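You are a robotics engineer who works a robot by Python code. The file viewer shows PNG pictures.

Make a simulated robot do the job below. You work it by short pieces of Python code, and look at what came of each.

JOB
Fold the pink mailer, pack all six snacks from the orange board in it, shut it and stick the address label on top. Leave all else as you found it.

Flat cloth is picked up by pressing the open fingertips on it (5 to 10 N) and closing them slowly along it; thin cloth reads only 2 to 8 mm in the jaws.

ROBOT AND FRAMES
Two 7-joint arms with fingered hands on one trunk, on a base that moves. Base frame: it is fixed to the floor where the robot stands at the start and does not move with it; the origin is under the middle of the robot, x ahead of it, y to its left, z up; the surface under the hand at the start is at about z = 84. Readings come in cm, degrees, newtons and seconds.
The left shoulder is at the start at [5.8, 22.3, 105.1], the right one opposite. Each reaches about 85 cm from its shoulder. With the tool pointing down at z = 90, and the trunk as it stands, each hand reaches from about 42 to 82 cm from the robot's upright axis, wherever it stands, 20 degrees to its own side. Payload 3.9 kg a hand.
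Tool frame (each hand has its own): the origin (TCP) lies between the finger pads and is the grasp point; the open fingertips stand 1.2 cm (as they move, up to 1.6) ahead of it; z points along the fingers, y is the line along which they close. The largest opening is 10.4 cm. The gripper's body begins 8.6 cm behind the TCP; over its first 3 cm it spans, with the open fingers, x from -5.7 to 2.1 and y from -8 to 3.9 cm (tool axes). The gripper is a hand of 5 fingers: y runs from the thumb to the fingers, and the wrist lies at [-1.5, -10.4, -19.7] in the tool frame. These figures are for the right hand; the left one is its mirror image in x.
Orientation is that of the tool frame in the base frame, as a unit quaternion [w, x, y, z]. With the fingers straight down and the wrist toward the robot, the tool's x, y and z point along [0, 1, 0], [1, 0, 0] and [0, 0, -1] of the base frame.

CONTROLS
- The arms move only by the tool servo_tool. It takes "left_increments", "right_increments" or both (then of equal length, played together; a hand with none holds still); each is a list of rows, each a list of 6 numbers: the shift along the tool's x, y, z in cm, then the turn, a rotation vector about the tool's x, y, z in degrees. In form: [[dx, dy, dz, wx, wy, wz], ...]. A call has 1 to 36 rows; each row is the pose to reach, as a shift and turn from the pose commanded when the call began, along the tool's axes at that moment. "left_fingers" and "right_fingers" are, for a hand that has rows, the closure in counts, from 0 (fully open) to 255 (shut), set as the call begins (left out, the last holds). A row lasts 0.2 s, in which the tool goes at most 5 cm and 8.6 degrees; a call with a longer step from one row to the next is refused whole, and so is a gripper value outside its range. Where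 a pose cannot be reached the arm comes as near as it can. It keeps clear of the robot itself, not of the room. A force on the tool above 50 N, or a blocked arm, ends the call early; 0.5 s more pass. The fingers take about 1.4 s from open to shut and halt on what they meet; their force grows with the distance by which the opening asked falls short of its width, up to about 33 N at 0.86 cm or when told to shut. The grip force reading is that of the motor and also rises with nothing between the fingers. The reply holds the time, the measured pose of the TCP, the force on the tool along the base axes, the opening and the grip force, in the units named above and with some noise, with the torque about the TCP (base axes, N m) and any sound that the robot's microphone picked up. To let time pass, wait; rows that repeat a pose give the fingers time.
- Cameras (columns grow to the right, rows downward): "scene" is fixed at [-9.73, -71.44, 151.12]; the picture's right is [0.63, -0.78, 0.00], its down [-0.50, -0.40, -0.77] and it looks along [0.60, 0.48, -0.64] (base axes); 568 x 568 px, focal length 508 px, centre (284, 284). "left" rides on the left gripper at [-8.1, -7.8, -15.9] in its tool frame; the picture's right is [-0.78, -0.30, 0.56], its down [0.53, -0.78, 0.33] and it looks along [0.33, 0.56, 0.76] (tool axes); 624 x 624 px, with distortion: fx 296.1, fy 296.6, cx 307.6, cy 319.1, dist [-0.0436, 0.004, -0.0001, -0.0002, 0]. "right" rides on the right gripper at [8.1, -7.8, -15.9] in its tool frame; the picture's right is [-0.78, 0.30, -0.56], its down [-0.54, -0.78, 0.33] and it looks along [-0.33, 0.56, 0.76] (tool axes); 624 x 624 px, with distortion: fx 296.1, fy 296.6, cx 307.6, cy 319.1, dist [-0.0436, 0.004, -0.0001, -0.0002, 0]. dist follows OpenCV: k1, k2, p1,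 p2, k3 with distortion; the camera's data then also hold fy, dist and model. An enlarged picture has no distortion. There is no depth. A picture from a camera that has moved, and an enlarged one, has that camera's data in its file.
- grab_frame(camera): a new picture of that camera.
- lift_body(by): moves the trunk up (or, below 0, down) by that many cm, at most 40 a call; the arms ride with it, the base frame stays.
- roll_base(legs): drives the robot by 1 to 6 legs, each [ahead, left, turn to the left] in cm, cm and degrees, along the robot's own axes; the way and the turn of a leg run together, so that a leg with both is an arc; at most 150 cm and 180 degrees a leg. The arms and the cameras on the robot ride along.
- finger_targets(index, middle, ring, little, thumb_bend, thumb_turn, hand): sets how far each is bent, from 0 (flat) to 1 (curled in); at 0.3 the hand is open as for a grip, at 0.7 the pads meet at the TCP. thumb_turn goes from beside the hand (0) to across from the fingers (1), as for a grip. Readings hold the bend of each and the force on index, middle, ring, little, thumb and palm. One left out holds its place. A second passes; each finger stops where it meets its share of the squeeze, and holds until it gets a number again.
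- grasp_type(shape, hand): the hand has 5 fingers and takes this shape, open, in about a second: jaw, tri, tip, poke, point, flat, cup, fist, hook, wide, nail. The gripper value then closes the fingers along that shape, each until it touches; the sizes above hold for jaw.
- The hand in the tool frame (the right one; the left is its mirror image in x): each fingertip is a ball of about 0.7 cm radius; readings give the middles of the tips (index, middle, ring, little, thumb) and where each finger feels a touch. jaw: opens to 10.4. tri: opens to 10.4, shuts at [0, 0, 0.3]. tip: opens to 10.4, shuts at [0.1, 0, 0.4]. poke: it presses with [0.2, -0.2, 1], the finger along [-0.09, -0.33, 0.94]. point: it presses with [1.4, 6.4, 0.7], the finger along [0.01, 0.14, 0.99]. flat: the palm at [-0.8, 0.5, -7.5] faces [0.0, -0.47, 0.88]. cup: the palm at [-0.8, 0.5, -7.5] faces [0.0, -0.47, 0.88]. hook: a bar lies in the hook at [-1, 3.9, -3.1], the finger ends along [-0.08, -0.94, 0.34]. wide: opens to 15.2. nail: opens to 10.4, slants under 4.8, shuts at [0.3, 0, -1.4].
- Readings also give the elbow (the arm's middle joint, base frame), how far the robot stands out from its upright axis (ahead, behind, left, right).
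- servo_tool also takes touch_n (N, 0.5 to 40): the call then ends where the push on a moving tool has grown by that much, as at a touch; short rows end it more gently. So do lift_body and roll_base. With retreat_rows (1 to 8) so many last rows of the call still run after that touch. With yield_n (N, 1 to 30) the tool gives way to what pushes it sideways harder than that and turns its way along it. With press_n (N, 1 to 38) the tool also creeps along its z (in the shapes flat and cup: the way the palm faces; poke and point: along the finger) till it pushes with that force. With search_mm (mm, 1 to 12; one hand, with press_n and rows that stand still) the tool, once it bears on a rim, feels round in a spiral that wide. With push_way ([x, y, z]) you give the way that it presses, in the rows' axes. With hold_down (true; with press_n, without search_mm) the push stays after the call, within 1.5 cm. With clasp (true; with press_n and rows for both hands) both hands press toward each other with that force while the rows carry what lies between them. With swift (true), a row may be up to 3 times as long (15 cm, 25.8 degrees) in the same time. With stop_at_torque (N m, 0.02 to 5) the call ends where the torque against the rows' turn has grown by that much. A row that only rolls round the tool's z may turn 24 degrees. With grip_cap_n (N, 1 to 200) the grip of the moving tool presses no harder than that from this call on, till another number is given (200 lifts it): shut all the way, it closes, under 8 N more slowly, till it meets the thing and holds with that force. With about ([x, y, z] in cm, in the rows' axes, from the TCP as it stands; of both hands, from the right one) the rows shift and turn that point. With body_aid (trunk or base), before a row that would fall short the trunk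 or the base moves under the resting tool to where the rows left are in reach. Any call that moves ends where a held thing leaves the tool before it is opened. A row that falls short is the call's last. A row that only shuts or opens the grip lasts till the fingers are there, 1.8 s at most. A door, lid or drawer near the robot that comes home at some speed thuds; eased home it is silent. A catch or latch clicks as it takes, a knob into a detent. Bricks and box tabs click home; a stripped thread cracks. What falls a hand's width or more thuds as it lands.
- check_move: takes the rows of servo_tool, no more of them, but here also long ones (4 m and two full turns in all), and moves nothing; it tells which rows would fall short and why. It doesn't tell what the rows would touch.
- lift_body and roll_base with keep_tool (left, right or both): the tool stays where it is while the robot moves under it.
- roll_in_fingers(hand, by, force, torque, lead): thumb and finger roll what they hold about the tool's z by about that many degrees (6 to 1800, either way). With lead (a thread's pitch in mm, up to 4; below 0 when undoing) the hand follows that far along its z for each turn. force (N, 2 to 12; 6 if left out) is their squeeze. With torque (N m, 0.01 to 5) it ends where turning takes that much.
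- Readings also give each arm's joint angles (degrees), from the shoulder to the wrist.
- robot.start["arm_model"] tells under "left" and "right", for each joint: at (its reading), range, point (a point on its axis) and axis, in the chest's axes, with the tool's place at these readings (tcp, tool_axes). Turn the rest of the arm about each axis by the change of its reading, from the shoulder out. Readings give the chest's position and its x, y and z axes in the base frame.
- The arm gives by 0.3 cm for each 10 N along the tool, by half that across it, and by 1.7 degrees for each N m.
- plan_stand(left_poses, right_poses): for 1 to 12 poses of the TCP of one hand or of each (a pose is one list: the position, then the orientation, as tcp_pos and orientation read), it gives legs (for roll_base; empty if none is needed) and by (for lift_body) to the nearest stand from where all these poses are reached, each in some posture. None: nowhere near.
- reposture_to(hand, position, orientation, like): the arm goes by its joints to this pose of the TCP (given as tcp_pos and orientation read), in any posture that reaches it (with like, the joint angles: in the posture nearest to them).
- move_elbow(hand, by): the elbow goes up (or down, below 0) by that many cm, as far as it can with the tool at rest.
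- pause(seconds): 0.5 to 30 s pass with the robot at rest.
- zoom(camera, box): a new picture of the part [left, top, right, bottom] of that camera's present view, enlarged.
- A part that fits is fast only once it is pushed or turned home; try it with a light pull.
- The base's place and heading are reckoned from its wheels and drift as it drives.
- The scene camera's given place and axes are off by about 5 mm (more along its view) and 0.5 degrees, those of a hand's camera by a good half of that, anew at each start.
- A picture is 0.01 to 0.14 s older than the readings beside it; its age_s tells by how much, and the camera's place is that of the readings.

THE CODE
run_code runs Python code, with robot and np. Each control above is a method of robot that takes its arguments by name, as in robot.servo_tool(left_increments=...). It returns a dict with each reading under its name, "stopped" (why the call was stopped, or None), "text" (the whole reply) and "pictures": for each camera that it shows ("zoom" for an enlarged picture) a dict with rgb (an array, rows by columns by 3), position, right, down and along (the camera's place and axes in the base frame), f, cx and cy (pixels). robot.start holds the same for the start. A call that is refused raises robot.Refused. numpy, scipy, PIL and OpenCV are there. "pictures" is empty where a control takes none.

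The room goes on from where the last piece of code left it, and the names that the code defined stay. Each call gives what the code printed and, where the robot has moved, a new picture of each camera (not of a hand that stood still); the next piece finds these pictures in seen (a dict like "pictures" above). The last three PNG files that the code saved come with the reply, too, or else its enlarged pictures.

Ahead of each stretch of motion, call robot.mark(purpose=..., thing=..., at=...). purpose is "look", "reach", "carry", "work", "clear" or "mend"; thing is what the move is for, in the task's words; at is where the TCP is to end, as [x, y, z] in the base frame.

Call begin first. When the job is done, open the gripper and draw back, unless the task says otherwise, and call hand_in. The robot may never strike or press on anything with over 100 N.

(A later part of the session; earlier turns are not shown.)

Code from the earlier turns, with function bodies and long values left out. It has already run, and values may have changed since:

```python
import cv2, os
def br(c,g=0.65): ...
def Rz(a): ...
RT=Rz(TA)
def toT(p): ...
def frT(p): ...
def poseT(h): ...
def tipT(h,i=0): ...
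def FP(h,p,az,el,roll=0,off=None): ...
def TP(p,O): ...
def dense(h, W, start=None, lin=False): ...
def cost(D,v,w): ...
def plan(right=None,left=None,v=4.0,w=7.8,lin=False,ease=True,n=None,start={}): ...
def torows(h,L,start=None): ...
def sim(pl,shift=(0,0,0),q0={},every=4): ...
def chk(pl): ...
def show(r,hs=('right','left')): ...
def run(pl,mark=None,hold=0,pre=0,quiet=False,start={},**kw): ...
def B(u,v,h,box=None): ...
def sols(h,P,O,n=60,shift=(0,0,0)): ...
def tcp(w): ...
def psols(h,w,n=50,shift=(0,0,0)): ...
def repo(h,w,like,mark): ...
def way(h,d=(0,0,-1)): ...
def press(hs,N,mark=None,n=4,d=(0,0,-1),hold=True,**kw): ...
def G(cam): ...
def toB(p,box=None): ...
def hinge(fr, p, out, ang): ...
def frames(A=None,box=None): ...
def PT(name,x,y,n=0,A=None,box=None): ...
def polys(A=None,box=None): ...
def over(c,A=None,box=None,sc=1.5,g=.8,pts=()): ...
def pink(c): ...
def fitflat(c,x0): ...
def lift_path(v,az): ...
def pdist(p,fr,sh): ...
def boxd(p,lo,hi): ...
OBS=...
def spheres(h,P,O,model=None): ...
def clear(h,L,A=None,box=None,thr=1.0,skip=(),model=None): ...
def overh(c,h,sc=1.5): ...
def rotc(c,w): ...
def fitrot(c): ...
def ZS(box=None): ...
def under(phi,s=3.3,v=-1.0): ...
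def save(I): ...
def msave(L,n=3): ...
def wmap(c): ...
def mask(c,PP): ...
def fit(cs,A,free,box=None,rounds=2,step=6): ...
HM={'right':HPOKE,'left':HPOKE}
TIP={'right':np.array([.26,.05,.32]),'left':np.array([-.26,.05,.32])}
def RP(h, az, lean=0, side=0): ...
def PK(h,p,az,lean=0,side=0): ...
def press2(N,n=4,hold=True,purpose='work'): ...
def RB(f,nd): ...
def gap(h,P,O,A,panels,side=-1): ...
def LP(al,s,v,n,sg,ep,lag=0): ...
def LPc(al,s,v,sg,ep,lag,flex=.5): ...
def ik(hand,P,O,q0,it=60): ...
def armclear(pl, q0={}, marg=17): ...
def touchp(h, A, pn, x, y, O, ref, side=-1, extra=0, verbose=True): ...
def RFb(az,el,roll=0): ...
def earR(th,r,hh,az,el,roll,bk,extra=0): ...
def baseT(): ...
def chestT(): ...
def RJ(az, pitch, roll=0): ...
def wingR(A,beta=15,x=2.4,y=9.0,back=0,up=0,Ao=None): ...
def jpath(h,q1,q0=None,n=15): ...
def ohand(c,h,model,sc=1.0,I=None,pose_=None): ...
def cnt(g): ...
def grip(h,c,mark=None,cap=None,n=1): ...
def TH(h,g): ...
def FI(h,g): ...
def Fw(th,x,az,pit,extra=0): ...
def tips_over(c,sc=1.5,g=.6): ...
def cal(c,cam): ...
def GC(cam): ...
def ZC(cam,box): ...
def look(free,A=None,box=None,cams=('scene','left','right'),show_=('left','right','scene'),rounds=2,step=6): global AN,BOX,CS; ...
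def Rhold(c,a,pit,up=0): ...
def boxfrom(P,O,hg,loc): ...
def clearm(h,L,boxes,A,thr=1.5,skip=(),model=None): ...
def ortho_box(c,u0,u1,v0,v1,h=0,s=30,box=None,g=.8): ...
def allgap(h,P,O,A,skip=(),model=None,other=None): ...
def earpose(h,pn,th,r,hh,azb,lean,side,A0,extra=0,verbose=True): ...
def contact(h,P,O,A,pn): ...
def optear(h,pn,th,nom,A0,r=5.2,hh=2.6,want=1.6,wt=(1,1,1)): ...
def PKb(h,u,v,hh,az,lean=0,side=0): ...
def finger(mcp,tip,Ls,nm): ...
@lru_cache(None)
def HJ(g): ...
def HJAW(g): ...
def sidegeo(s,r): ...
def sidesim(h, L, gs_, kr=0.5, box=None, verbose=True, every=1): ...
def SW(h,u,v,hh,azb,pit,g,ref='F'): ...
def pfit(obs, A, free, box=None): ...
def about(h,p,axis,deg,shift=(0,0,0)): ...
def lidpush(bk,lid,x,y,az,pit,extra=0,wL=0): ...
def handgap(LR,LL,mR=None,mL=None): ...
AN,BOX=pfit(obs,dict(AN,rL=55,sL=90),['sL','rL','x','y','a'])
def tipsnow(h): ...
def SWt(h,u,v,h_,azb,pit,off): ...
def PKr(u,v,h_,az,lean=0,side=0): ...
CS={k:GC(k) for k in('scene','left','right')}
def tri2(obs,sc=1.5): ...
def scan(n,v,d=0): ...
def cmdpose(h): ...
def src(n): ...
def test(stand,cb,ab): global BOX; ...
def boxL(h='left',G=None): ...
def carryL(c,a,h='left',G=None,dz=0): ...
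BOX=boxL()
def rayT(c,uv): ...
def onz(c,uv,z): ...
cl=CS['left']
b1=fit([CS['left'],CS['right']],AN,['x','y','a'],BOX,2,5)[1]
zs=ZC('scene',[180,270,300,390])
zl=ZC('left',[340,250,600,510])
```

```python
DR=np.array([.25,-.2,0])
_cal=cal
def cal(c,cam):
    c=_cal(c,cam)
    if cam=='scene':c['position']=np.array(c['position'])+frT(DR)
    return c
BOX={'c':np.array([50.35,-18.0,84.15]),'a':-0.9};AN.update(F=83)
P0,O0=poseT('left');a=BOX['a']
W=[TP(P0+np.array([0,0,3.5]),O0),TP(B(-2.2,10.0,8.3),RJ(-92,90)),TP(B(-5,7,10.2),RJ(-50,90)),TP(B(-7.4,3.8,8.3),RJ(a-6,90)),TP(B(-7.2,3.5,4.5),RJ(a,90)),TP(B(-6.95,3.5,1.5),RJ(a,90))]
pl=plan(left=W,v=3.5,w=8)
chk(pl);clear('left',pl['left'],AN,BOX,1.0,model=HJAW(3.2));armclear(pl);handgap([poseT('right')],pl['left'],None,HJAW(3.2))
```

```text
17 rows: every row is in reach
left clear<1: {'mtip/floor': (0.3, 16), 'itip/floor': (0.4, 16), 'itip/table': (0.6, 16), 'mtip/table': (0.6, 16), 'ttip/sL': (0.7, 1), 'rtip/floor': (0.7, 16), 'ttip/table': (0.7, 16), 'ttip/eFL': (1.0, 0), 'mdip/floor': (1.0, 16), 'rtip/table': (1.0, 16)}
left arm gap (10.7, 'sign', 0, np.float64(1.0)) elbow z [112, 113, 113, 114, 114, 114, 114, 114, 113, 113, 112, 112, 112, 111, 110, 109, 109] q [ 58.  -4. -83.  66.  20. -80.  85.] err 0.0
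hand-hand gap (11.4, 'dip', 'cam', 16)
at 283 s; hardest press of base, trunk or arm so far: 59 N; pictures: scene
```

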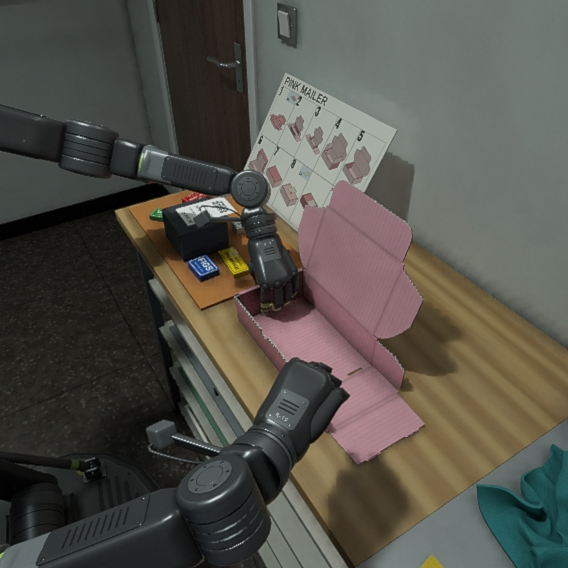

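```python
r=run(pl,('reach','pink mailer'),pre=1,left_fingers=cnt(3.2))
print([toB(tipT('left',i)).round(2) for i in range(5)])
look(['x','y','a'],show_=('left',),rounds=2,step=4)
save(br(ZC('scene',[220,270,340,390]),.55))
```

```text
t 288.2 stopped: None []
left tcpT [ 43.36 -14.36  85.63] indexT [ 45.67 -14.95  85.31] F_T [-0.76 -0.26  0.6 ] ff [0.1, 0.0, 0.1, 0.1, 0.0, 0.1] gap 3.19 
   q [60.2, -3.9, -86.9, 67.1, 23.2, -79.2, 86.9] elbowT [ 26.9   16.89 110.06]
  | left joints allow a turn about the tool's z of: [120.0, -30.0]
  | hardest press of base, trunk or arm so far: 59 N
  | stops so far: 2
[array([-4.73,  2.98,  1.16]), array([-4.7 ,  4.57,  1.05]), array([-4.77,  6.2 ,  1.44]), array([-4.6 ,  7.79,  2.65]), array([-9.44,  3.56,  1.19])]
{} [ 50.18 -18.02  84.15] -1.5
at 288 s; hardest press of base, trunk or arm so far: 59 N; pictures: scene, left, p149.png, p150.png
```

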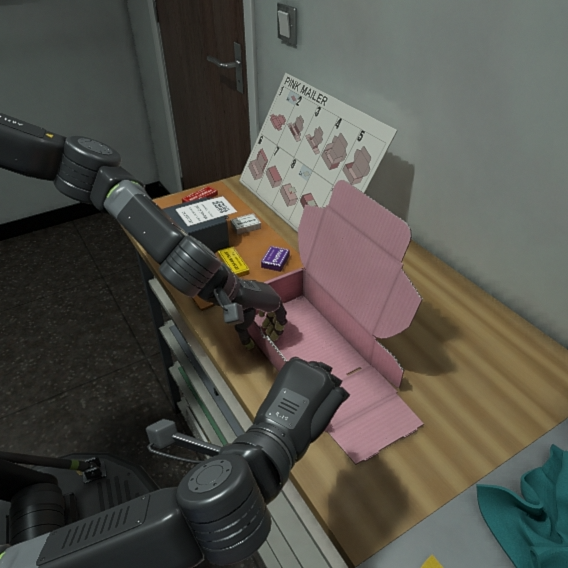

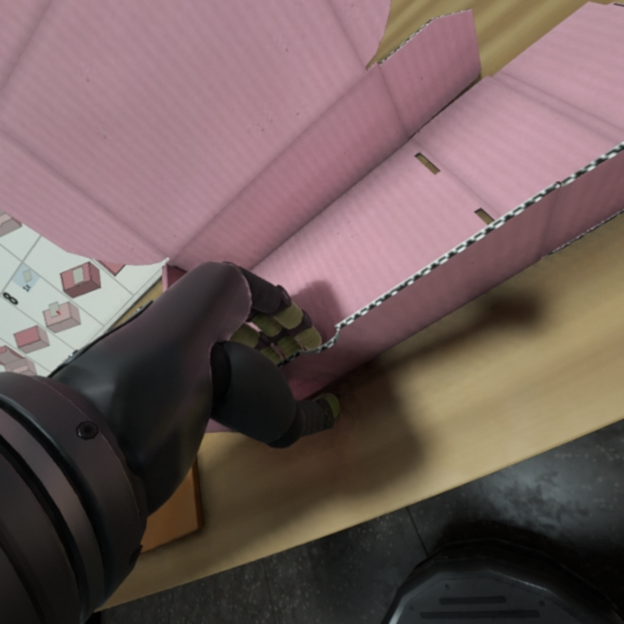

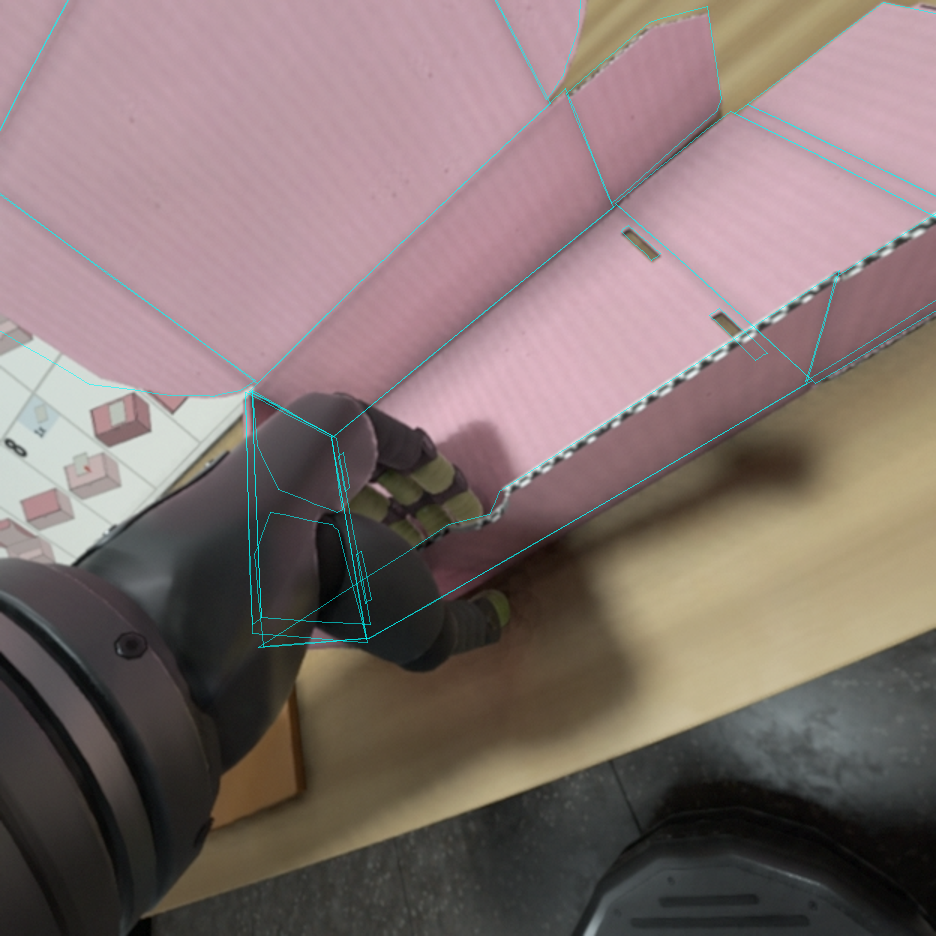

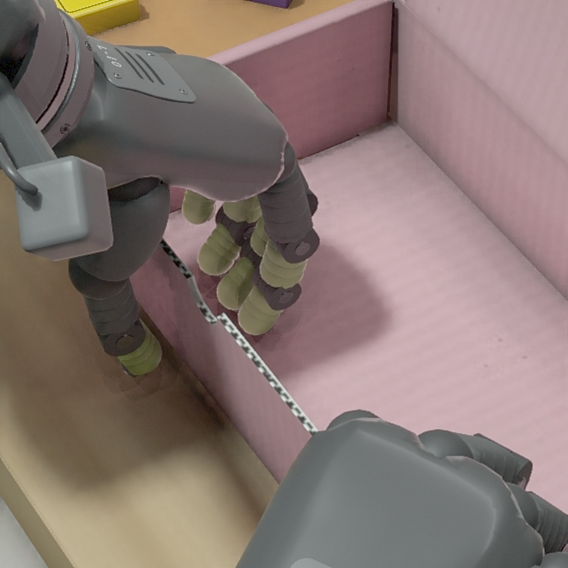

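```python
r=grip('left',255,('reach','pink mailer'),cap=25)
P0,O0=poseT('left')
tb={'c':np.array([52.6,-15,84.15]),'a':-51};pt=B(-6.95,3.5,0,tb);pt[2]=P0[2]
pl=plan(left=[TP(pt,Rz(-59-BOX['a'])@O0)],v=3,w=6);c=chk(pl)
if 'every row' in c['text']:
    r=run(pl,('carry','pink mailer'))
    BOX=tb;look(['x','y','a'],show_=('left','right','scene'),rounds=3,step=10)
```

```text
t 290.1 stopped: None []
left tcpT [ 43.37 -14.34  85.64] indexT [ 43.94 -15.03  85.35] F_T [-0.8   1.42  0.2 ] ff [15.9, 4.6, 1.2, 0.0, 21.7, 0.0] gap 0.0 
   q [60.2, -3.8, -86.9, 67.2, 23.1, -79.2, 86.9] elbowT [ 26.9   16.89 110.06]
  | left_mean force: [-0.14, -0.01, -0.04]
  | left_touch: [[-0.83, 0.2, 0.45], [1.04, -0.15, 0.3], [2.58, -0.64, 0.0], -, [-0.09, -0.22, 0.17]]
  | right_mean force: [0.14, 0.03, 0.08]
  | left joints allow a turn about the tool's z of: [120.0, -30.0]
  | hardest press of base, trunk or arm so far: 59 N
  | stops so far: 2
grip 24.8 [[-0.68, 0.58, 0.29], [1.23, 0.27, 0.29], [2.72, -0.1, -0.17], [4.15, 0.21, -1.23], [-0.16, -0.66, 0.3]] [-0.01, -0.05, 0.02]
11 rows: every row is in reach
t 292.8 stopped: None []
left tcpT [50.97 -7.35 85.68] indexT [51.   -8.12 85.4 ] F_T [-0.6   0.22  0.8 ] ff [15.2, 6.8, 0.4, 0.1, 22.3, 0.0] gap 0.0 
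   q [67.7, 14.1, -90.4, 61.3, 72.2, -37.1, 1.8] elbowT [ 30.29  26.78 113.67]
  | left_touch: [[-0.4, 0.26, 0.42], [1.0, -0.18, 0.28], [2.51, -0.75, 0.06], -, [-0.03, -0.2, 0.05]]
  | left joints allow a turn about the tool's z of: [40.0, -110.0]
  | hardest press of base, trunk or arm so far: 59 N
  | stops so far: 2
{} [ 54.79 -14.94  84.15] -40.0
at 293 s; hardest press of base, trunk or arm so far: 59 N; pictures: scene, left, p151.png, p152.png, p153.png
```

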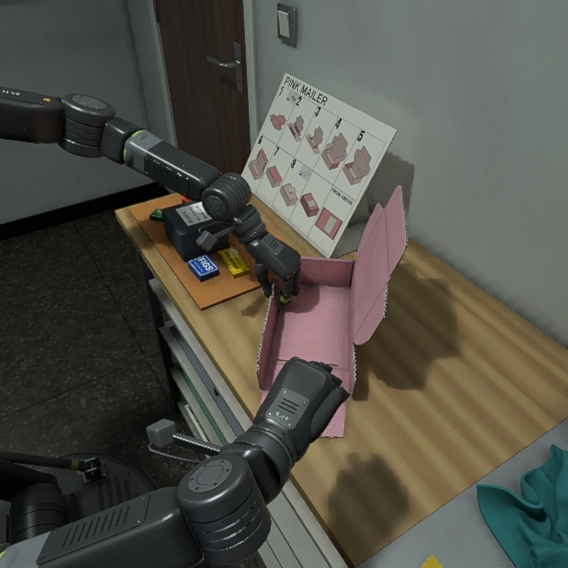

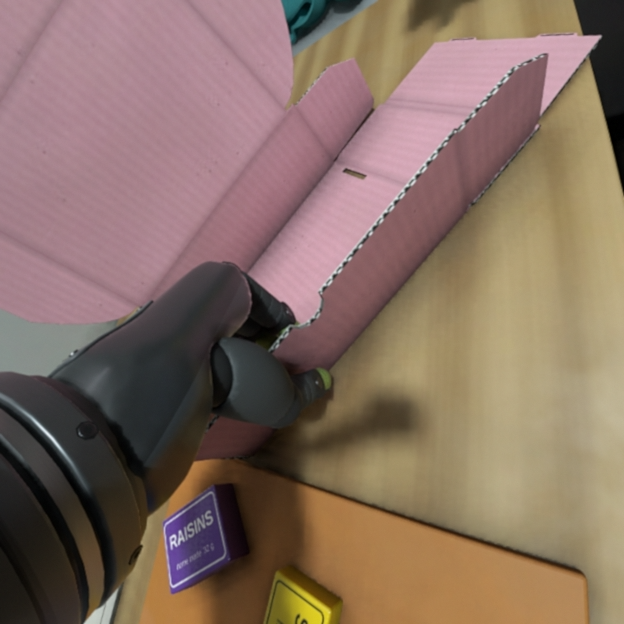

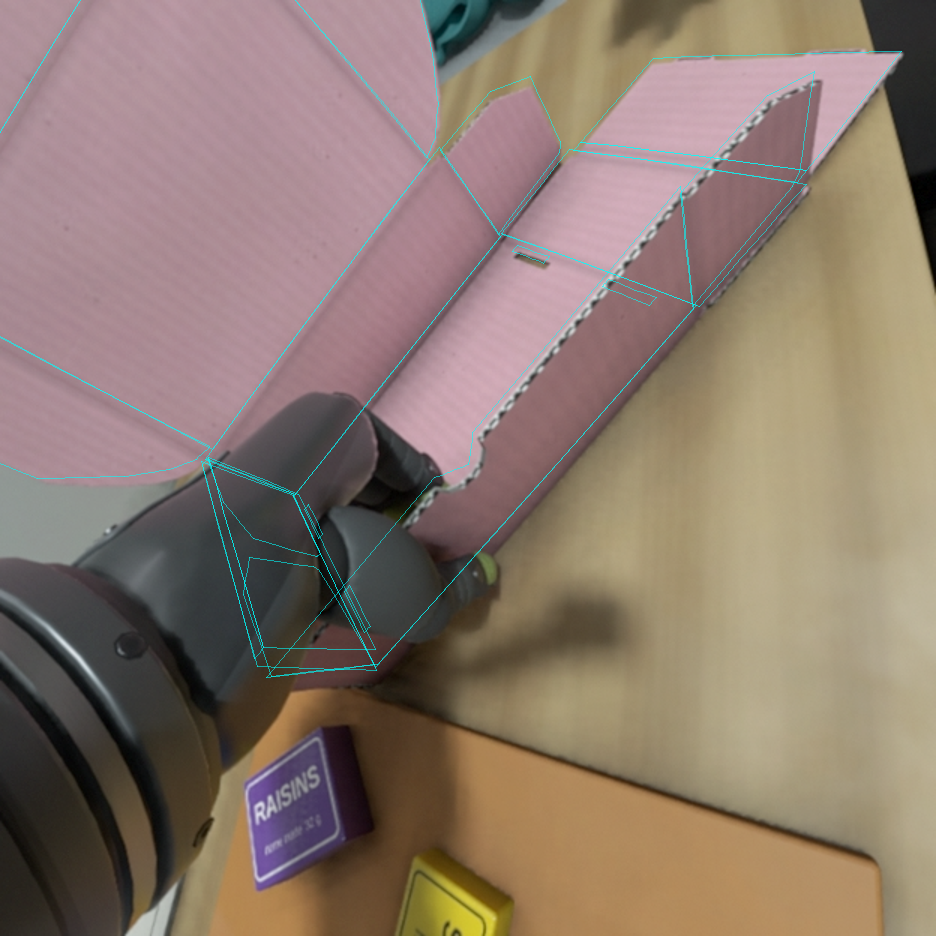

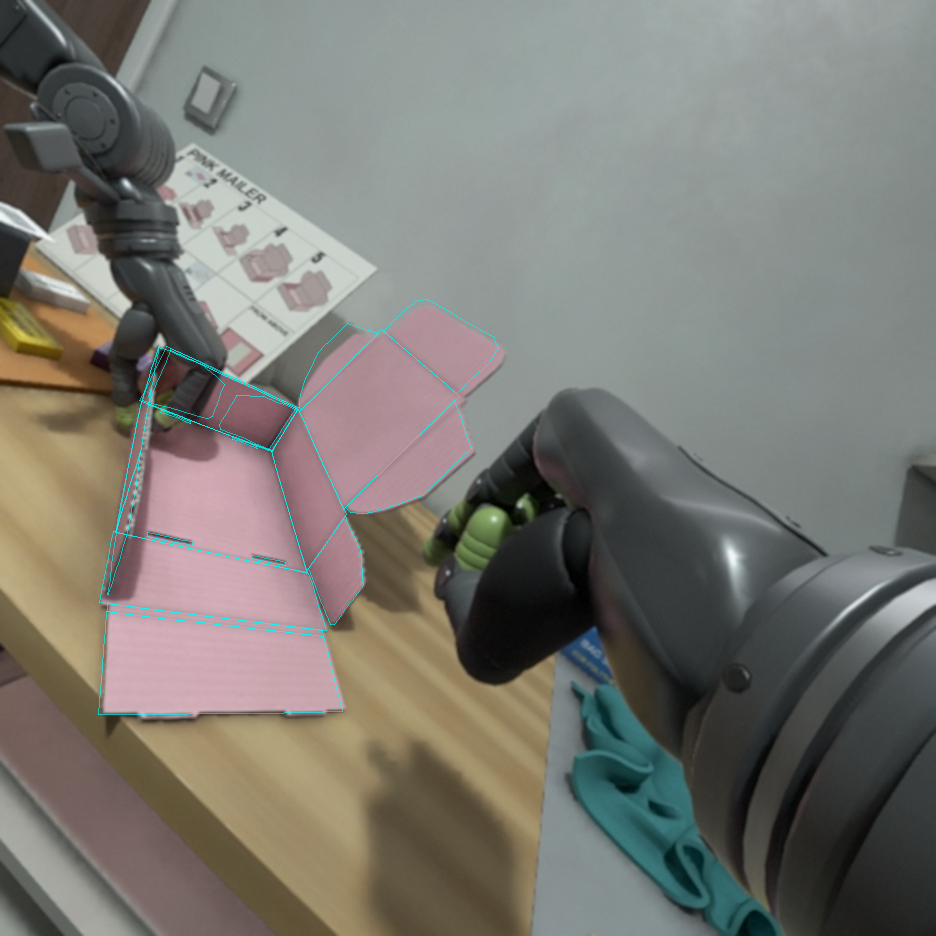

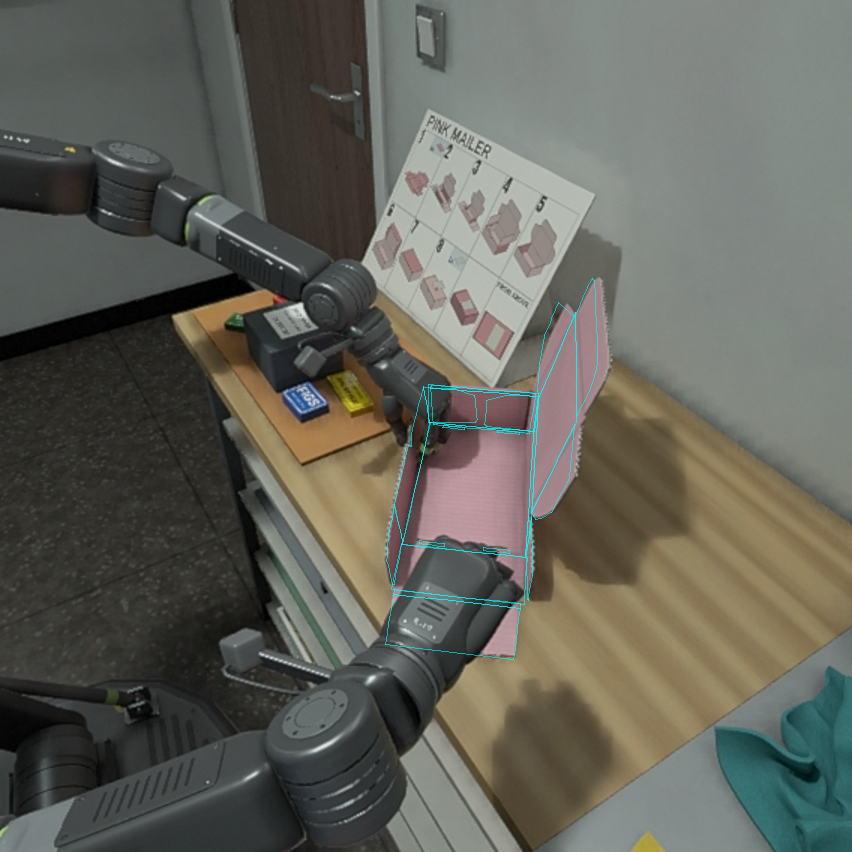

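```python
BOX={'c':np.array([54.6,-14.8,84.15]),'a':-40.0}
P0,O0=poseT('left');GL=(toB(P0),Rz(BOX['a']).T@O0);print(GL[0])
pl=plan(left=[carryL((51.2,-15.6),-45.5)],v=2,w=4)
r=run(pl,('carry','pink mailer'))
r=press(('left',),12,('work','pink mailer'))
BOX=boxL();look(['x','y','a','eBR','eFR','wR','lid'],show_=('left','right','scene'),rounds=3,step=6)
```

```text
[-7.57  3.38  1.53]
t 293.7 stopped: None []
left tcpT [48.24 -7.86 85.63] indexT [47.87 -8.67 85.34] F_T [-0.16  0.47  0.1 ] ff [15.3, 6.8, 2.1, 0.1, 24.4, 0.0] gap 0.0 
   q [67.2, 15.9, -90.8, 67.2, 71.5, -37.6, 0.3] elbowT [ 30.28  27.75 113.74]
  | left_touch: [[-0.81, 0.25, 0.38], [0.84, -0.19, 0.35], [2.59, -0.55, 0.03], -, [0.02, -0.19, 0.28]]
  | left joints allow a turn about the tool's z of: [50.0, -120.0]
  | hardest press of base, trunk or arm so far: 59 N
  | stops so far: 2
t 294.7 stopped: None []
left tcpT [48.28 -7.78 85.41] indexT [47.86 -8.55 85.1 ] F_T [-2.06  3.21 13.7 ] ff [15.1, 6.1, 2.0, 0.1, 26.9, 0.0] gap 0.0 
   q [66.8, 15.5, -90.5, 66.2, 71.9, -37.2, -0.6] elbowT [ 30.2   27.63 113.55]
  | left_mean force: [-0.21, 3.03, 8.55]
  | left_touch: [[-0.81, 0.11, 0.44], [0.92, -0.21, 0.32], [2.63, -0.56, -0.02], -, [0.09, -0.32, 0.27]]
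  | right_mean force: [-0.27, 0.11, -0.02]
  | left joints allow a turn about the tool's z of: [50.0, -120.0]
  | hardest press of base, trunk or arm so far: 59 N
  | stops so far: 2
{'eBR': np.float64(-4.7), 'eFR': np.float64(5.3), 'wR': np.float64(-1.5), 'lid': np.float64(-15.8)} [ 49.9  -15.76  84.15] -52.2
at 295 s; hardest press of base, trunk or arm so far: 59 N; pictures: scene, left, p154.png, p155.png, p156.png
```

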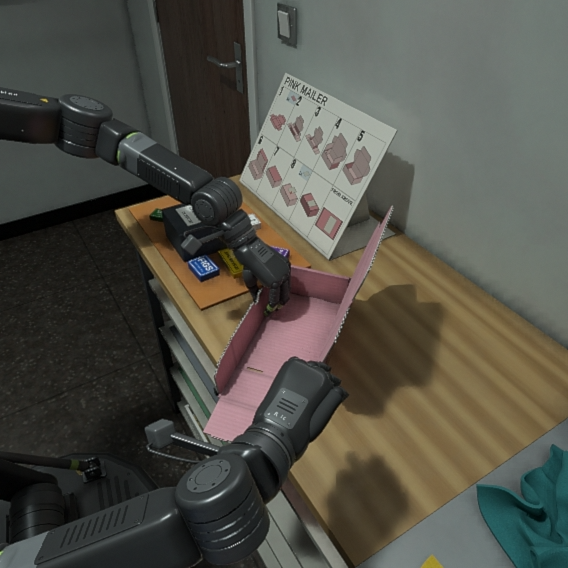

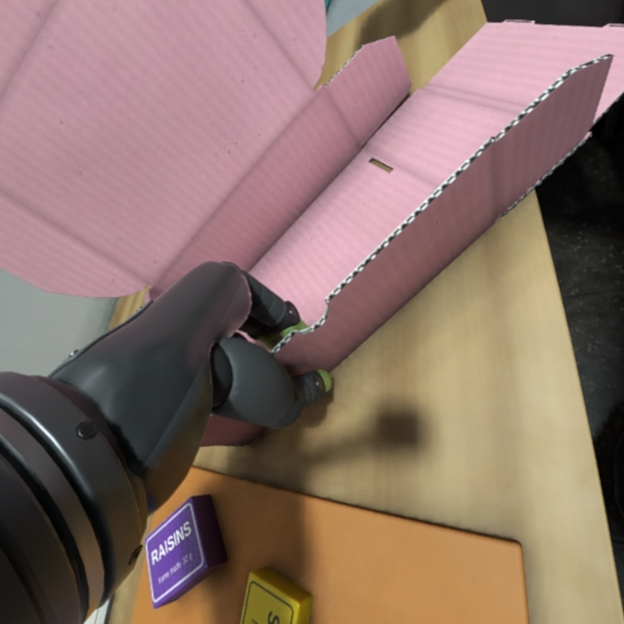

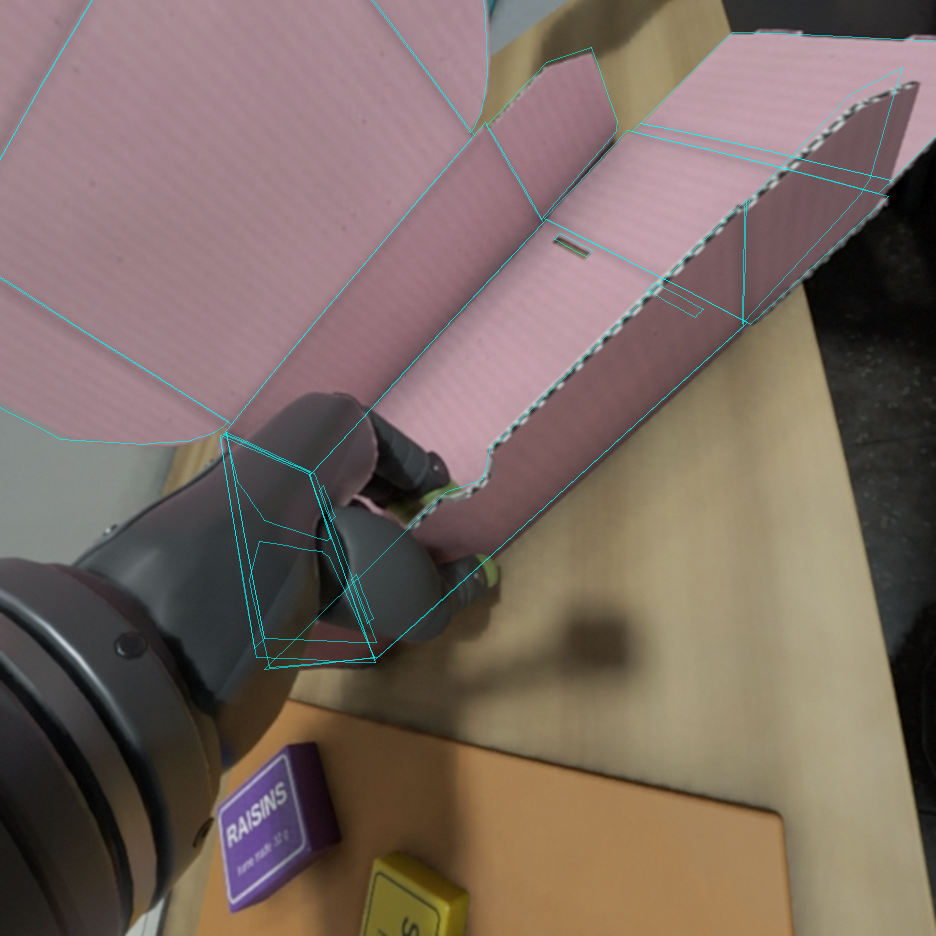

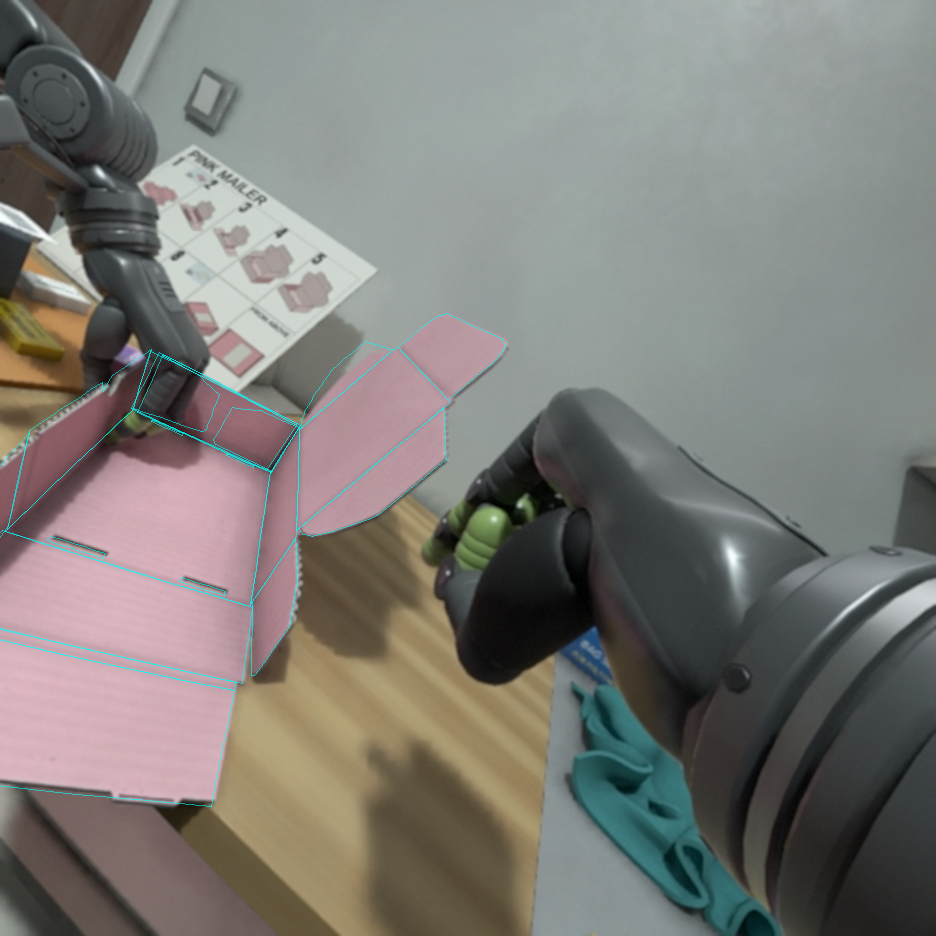

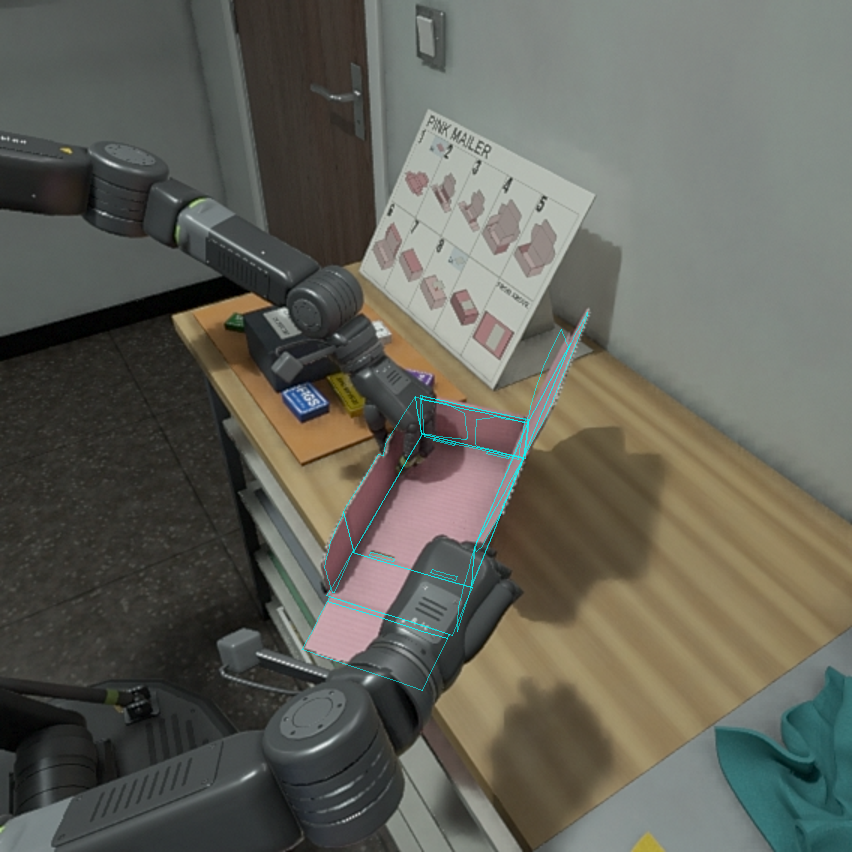

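```python
AN.update(eFR=0,wL=8)
HM['left']=HJAW(0)
EB=[]
for th,nom in [(-6,(72,22,0)),(20,(70,22,0)),(45,(66,23,0)),(70,(60,25,0)),(95,(54,27,0)),(120,(49,28,0)),(146,(46,29,0))]:
    (w,A),x=optear('right','eBR',th,np.array(nom,float),AN,r=5.0,hh=2.6);EB.append((w,A,x))
```

```text
[72. 22.  0.] eBR -6 contact dip off -1.29 tip [  9.  -15.7   2.6] other 2.0 tip/table
[70. 22.  0.] eBR 20 contact dip off -1.00 tip [  6.4 -15.9   2.6] other 1.8 tip/sR
[66. 23.  0.] eBR 45 contact tip off -0.85 tip [  4.2 -15.    2.7] other 1.8 tip/sR
[60. 25.  0.] eBR 70 contact tip off -0.85 tip [  2.8 -13.4   2.7] other 1.9 tip/sR
[54. 27.  0.] eBR 95 contact tip off -0.85 tip [  2.1 -11.3   2.7] other 1.8 knuck/wR
[44. 31.  8.] eBR 120 contact tip off -0.85 tip [ 2.4 -9.1  2.7] other 1.6 knuck/wR
[43. 14. 16.] eBR 146 contact knuck off -2.14 tip [ 2.6 -7.9  2.7] other 0.2 knuck/Bk
at 295 s; hardest press of base, trunk or arm so far: 59 N; pictures: none, as the robot has not moved
```

```python
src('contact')
for th in(130,145):
  for x in[(46,29,0),(40,32,0),(35,36,0),(30,30,0),(46,38,0),(55,38,0),(40,32,10),(40,32,-10),(25,40,0)]:
    w,A=earpose('right','eBR',th,5.0,2.5,*x,AN,verbose=False);P,O=tcp(w)
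    print(th,x,toB(w[0]).round(1),'%.1f %s'%allgap('right',P,O,A,skip=('eBR',)),[(round(c[0],2),c[1]) for c in sorted(contact('right',P,O,A,'eBR'))[:3]],'wristh %.0f'%toB(P+O@np.array([-1.5,-10.4,-19.7]))[2])
```

```text
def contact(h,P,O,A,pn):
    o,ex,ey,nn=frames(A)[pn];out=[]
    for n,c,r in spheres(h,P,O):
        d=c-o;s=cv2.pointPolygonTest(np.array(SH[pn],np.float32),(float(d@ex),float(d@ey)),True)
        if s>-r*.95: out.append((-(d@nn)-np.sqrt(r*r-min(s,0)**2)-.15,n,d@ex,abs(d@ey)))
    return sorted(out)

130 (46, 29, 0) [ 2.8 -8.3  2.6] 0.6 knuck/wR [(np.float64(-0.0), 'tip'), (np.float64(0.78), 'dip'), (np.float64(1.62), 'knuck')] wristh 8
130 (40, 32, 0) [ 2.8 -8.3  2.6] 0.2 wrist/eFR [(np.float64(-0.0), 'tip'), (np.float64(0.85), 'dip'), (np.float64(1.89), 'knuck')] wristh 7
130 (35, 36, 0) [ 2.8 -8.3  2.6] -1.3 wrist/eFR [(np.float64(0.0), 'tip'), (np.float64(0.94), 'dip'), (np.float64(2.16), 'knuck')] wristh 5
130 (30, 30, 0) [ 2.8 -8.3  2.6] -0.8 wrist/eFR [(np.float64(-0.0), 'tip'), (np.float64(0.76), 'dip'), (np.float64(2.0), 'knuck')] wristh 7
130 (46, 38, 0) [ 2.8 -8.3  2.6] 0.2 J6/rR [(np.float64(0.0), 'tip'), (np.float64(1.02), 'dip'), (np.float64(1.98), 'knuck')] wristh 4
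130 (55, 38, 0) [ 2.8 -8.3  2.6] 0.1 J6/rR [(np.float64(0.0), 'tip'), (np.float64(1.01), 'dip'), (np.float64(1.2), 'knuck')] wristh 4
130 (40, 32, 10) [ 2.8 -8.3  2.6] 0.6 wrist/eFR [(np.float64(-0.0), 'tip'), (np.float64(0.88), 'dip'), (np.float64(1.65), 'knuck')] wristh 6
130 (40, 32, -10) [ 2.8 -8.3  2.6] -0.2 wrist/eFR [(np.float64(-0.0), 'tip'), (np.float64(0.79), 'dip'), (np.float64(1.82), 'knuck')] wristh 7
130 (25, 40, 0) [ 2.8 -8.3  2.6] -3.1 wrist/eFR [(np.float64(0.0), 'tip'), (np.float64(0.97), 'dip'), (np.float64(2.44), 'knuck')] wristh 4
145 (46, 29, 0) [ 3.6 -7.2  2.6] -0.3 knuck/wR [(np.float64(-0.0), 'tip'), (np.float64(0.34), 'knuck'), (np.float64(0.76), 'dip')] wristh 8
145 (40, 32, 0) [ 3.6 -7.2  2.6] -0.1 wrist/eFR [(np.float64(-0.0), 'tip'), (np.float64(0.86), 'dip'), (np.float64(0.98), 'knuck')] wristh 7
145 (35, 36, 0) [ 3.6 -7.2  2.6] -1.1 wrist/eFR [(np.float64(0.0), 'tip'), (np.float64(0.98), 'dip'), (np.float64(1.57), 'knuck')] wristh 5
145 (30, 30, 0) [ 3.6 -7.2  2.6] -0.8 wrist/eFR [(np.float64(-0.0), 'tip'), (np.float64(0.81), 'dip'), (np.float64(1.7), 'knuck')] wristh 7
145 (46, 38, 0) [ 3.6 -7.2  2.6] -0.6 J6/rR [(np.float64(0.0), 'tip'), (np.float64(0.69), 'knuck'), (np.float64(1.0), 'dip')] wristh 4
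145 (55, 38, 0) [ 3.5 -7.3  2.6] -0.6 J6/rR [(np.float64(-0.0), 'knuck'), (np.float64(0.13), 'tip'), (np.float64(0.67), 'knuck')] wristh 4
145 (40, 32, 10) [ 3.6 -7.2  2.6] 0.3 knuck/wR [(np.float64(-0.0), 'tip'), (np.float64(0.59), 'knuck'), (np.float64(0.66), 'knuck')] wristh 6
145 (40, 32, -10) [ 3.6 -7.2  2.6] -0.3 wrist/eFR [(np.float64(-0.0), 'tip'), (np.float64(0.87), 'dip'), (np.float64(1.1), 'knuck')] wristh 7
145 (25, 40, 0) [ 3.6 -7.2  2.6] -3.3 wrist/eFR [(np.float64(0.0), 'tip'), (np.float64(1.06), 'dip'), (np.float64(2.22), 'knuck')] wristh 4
at 295 s; hardest press of base, trunk or arm so far: 59 N; pictures: none, as the robot has not moved
```

```python
def ear(pn,th,r_,h_,az,ln,sd,A=None): return earpose('right',pn,th,r_,h_,az,ln,sd,A or AN,verbose=False)
EB=[ear('eBR',th,5.0,2.6,*x) for th,x in[(-6,(72,22,0)),(20,(70,22,0)),(45,(66,23,0)),(70,(60,25,0)),(95,(54,27,0)),(120,(48,28,2)),(146,(45,28,4))]]
Wa=[PKb('right',10.6,-18.5,8,74,22),PKb('right',10.0,-16.2,3.6,72,22)]
Wb=Wa+[e[0] for e in EB[1:]]
pl=plan(right=Wb,v=2.6);print(len(pl['right']))
def earang(L,pn,A0):
    out=[];th=A0[pn]
    for P,O in L:
        t=toB(P+O@TIP['right']);hg=toB(frames(A0)[pn][0])
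        if t[2]<5 and np.hypot(t[0]-hg[0],t[1]-hg[1])<7.3:
            while th<170:
                C=contact('right',P,O,dict(A0,**{pn:th}),pn)
                if not C or C[0][0]>=0:break
                th+=1
        out.append(dict(A0,**{pn:th}))
    return out
As=earang(pl['right'],'eBR',AN);print([int(a['eBR']) for a in As])
clear('right',pl['right'],As,BOX,1.2);chk(pl);armclear(pl);handgap(pl['right'],[poseT('left')])
A2=dict(AN,eBR=81)
for th,nom in [(0,(72,8,0)),(30,(76,10,0)),(60,(84,12,0)),(90,(92,15,0)),(120,(100,18,0)),(147,(105,20,0))]:
    optear('right','eFR',th,np.array(nom,float),A2,r=4.8,hh=3.8,want=1.2)
```

```text
13
[-4, -4, -4, -4, -4, -4, 11, 35, 63, 90, 117, 137, 146]
right clear<1.2: {'knuck/wR': (-0.6, 12), 'knuck/Bk': (-0.2, 12), 'knuck/eBR': (-0.0, 12), 'dip/eBR': (0.1, 7), 'tip/eBR': (0.1, 12), 'knuck/lid': (0.4, 12), 'pip/eBR': (1.1, 6), 'thumb/eBR': (1.1, 6)}
13 rows: every row is in reach
right arm gap (3.4, 'cabinet', 0, np.float64(0.0)) elbow z [100, 99, 99, 98, 97, 97, 96, 95, 94, 94, 93, 93, 93] q [  1.  -3.   4.  90.  59. -13. -56.] err 0.0
hand-hand gap (11.0, 'cam', 'cam', 12)
[72.  8.  0.] eFR 0 contact dip off -1.17 tip [ -8.7 -15.6   3.6] other 3.1 tip/sR
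[76. 10.  0.] eFR 30 contact dip off -0.97 tip [ -6.  -15.5   4. ] other 3.1 tip/sR
[84. 12.  0.] eFR 60 contact tip off -0.84 tip [ -3.9 -14.    4.2] other 2.9 knuck/eBR
[91. 14. -7.] eFR 90 contact tip off -0.84 tip [ -2.8 -11.7   4.4] other 1.2 knuck/eBR
[100.  18.   0.] eFR 120 contact tip off -0.85 tip [-3.  -9.2  4.3] other 1.7 knuck/eBR
[105.  20.   0.] eFR 147 contact tip off -0.85 tip [-4.3 -7.3  4.2] other 2.5 tip/F
at 295 s; hardest press of base, trunk or arm so far: 59 N; pictures: scene
```

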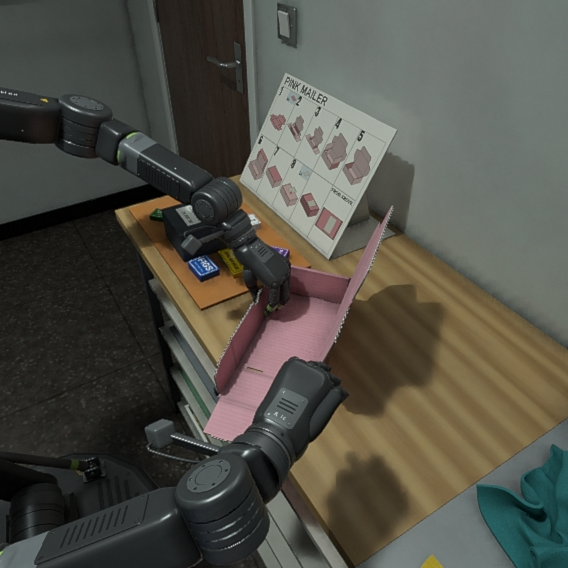

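```python
EB[-2]=ear('eBR',120,5.1,2.6,48,29,0);EB[-1]=ear('eBR',144,5.3,2.6,44,31,0)
Wb=Wa+[e[0] for e in EB[1:]]
pl=plan(right=Wb,v=2.3)
As=earang(pl['right'],'eBR',AN);print([int(a['eBR']) for a in As])
clear('right',pl['right'],As,BOX,1.0)
k=[i for i,a in enumerate(As) if a['eBR']>0][0]
r=run(pl,('work','pink mailer'),touch_n=None) if False else run(pl,('work','pink mailer'))
AN['eBR']=144
for c in('right','left'):save(over(GC(c),AN,BOX,1.5))
```

```text
[-4, -4, -4, -4, -4, -4, -1, 20, 44, 69, 94, 119, 136, 144]
right clear<1: {'tip/eBR': (0.1, 13), 'dip/eBR': (0.1, 7), 'knuck/wR': (0.2, 13), 'knuck/Bk': (0.4, 13), 'knuck/eBR': (0.5, 13), 'wrist/eFR': (0.6, 13), 'knuck/lid': (0.7, 13)}
t 298.7 stopped: None []
right tcpT [ 46.06 -23.14  86.95] indexT [ 46.28 -22.91  86.79] F_T [-0.92  0.21  1.5 ] ff [0.6, 0.0, 0.0, 0.0, 0.1, 0.0] gap 0.0 
   q [0.7, 1.5, -2.4, 88.9, 61.9, -3.7, -58.2] elbowT [ -5.75 -19.05  93.43]
  | left_touch: [[-0.88, 0.12, 0.43], [0.85, -0.18, 0.35], [2.57, -0.62, 0.03], -, [-0.03, -0.31, 0.15]]
  | right_touch: [[-0.33, 0.32, 1.03], -, -, -, -]
  | right joints allow a turn about the tool's z of: [10.0, -130.0]
  | hardest press of base, trunk or arm so far: 59 N
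  | stops so far: 2
at 299 s; hardest press of base, trunk or arm so far: 59 N; pictures: scene, right, p157.png, p158.png
```

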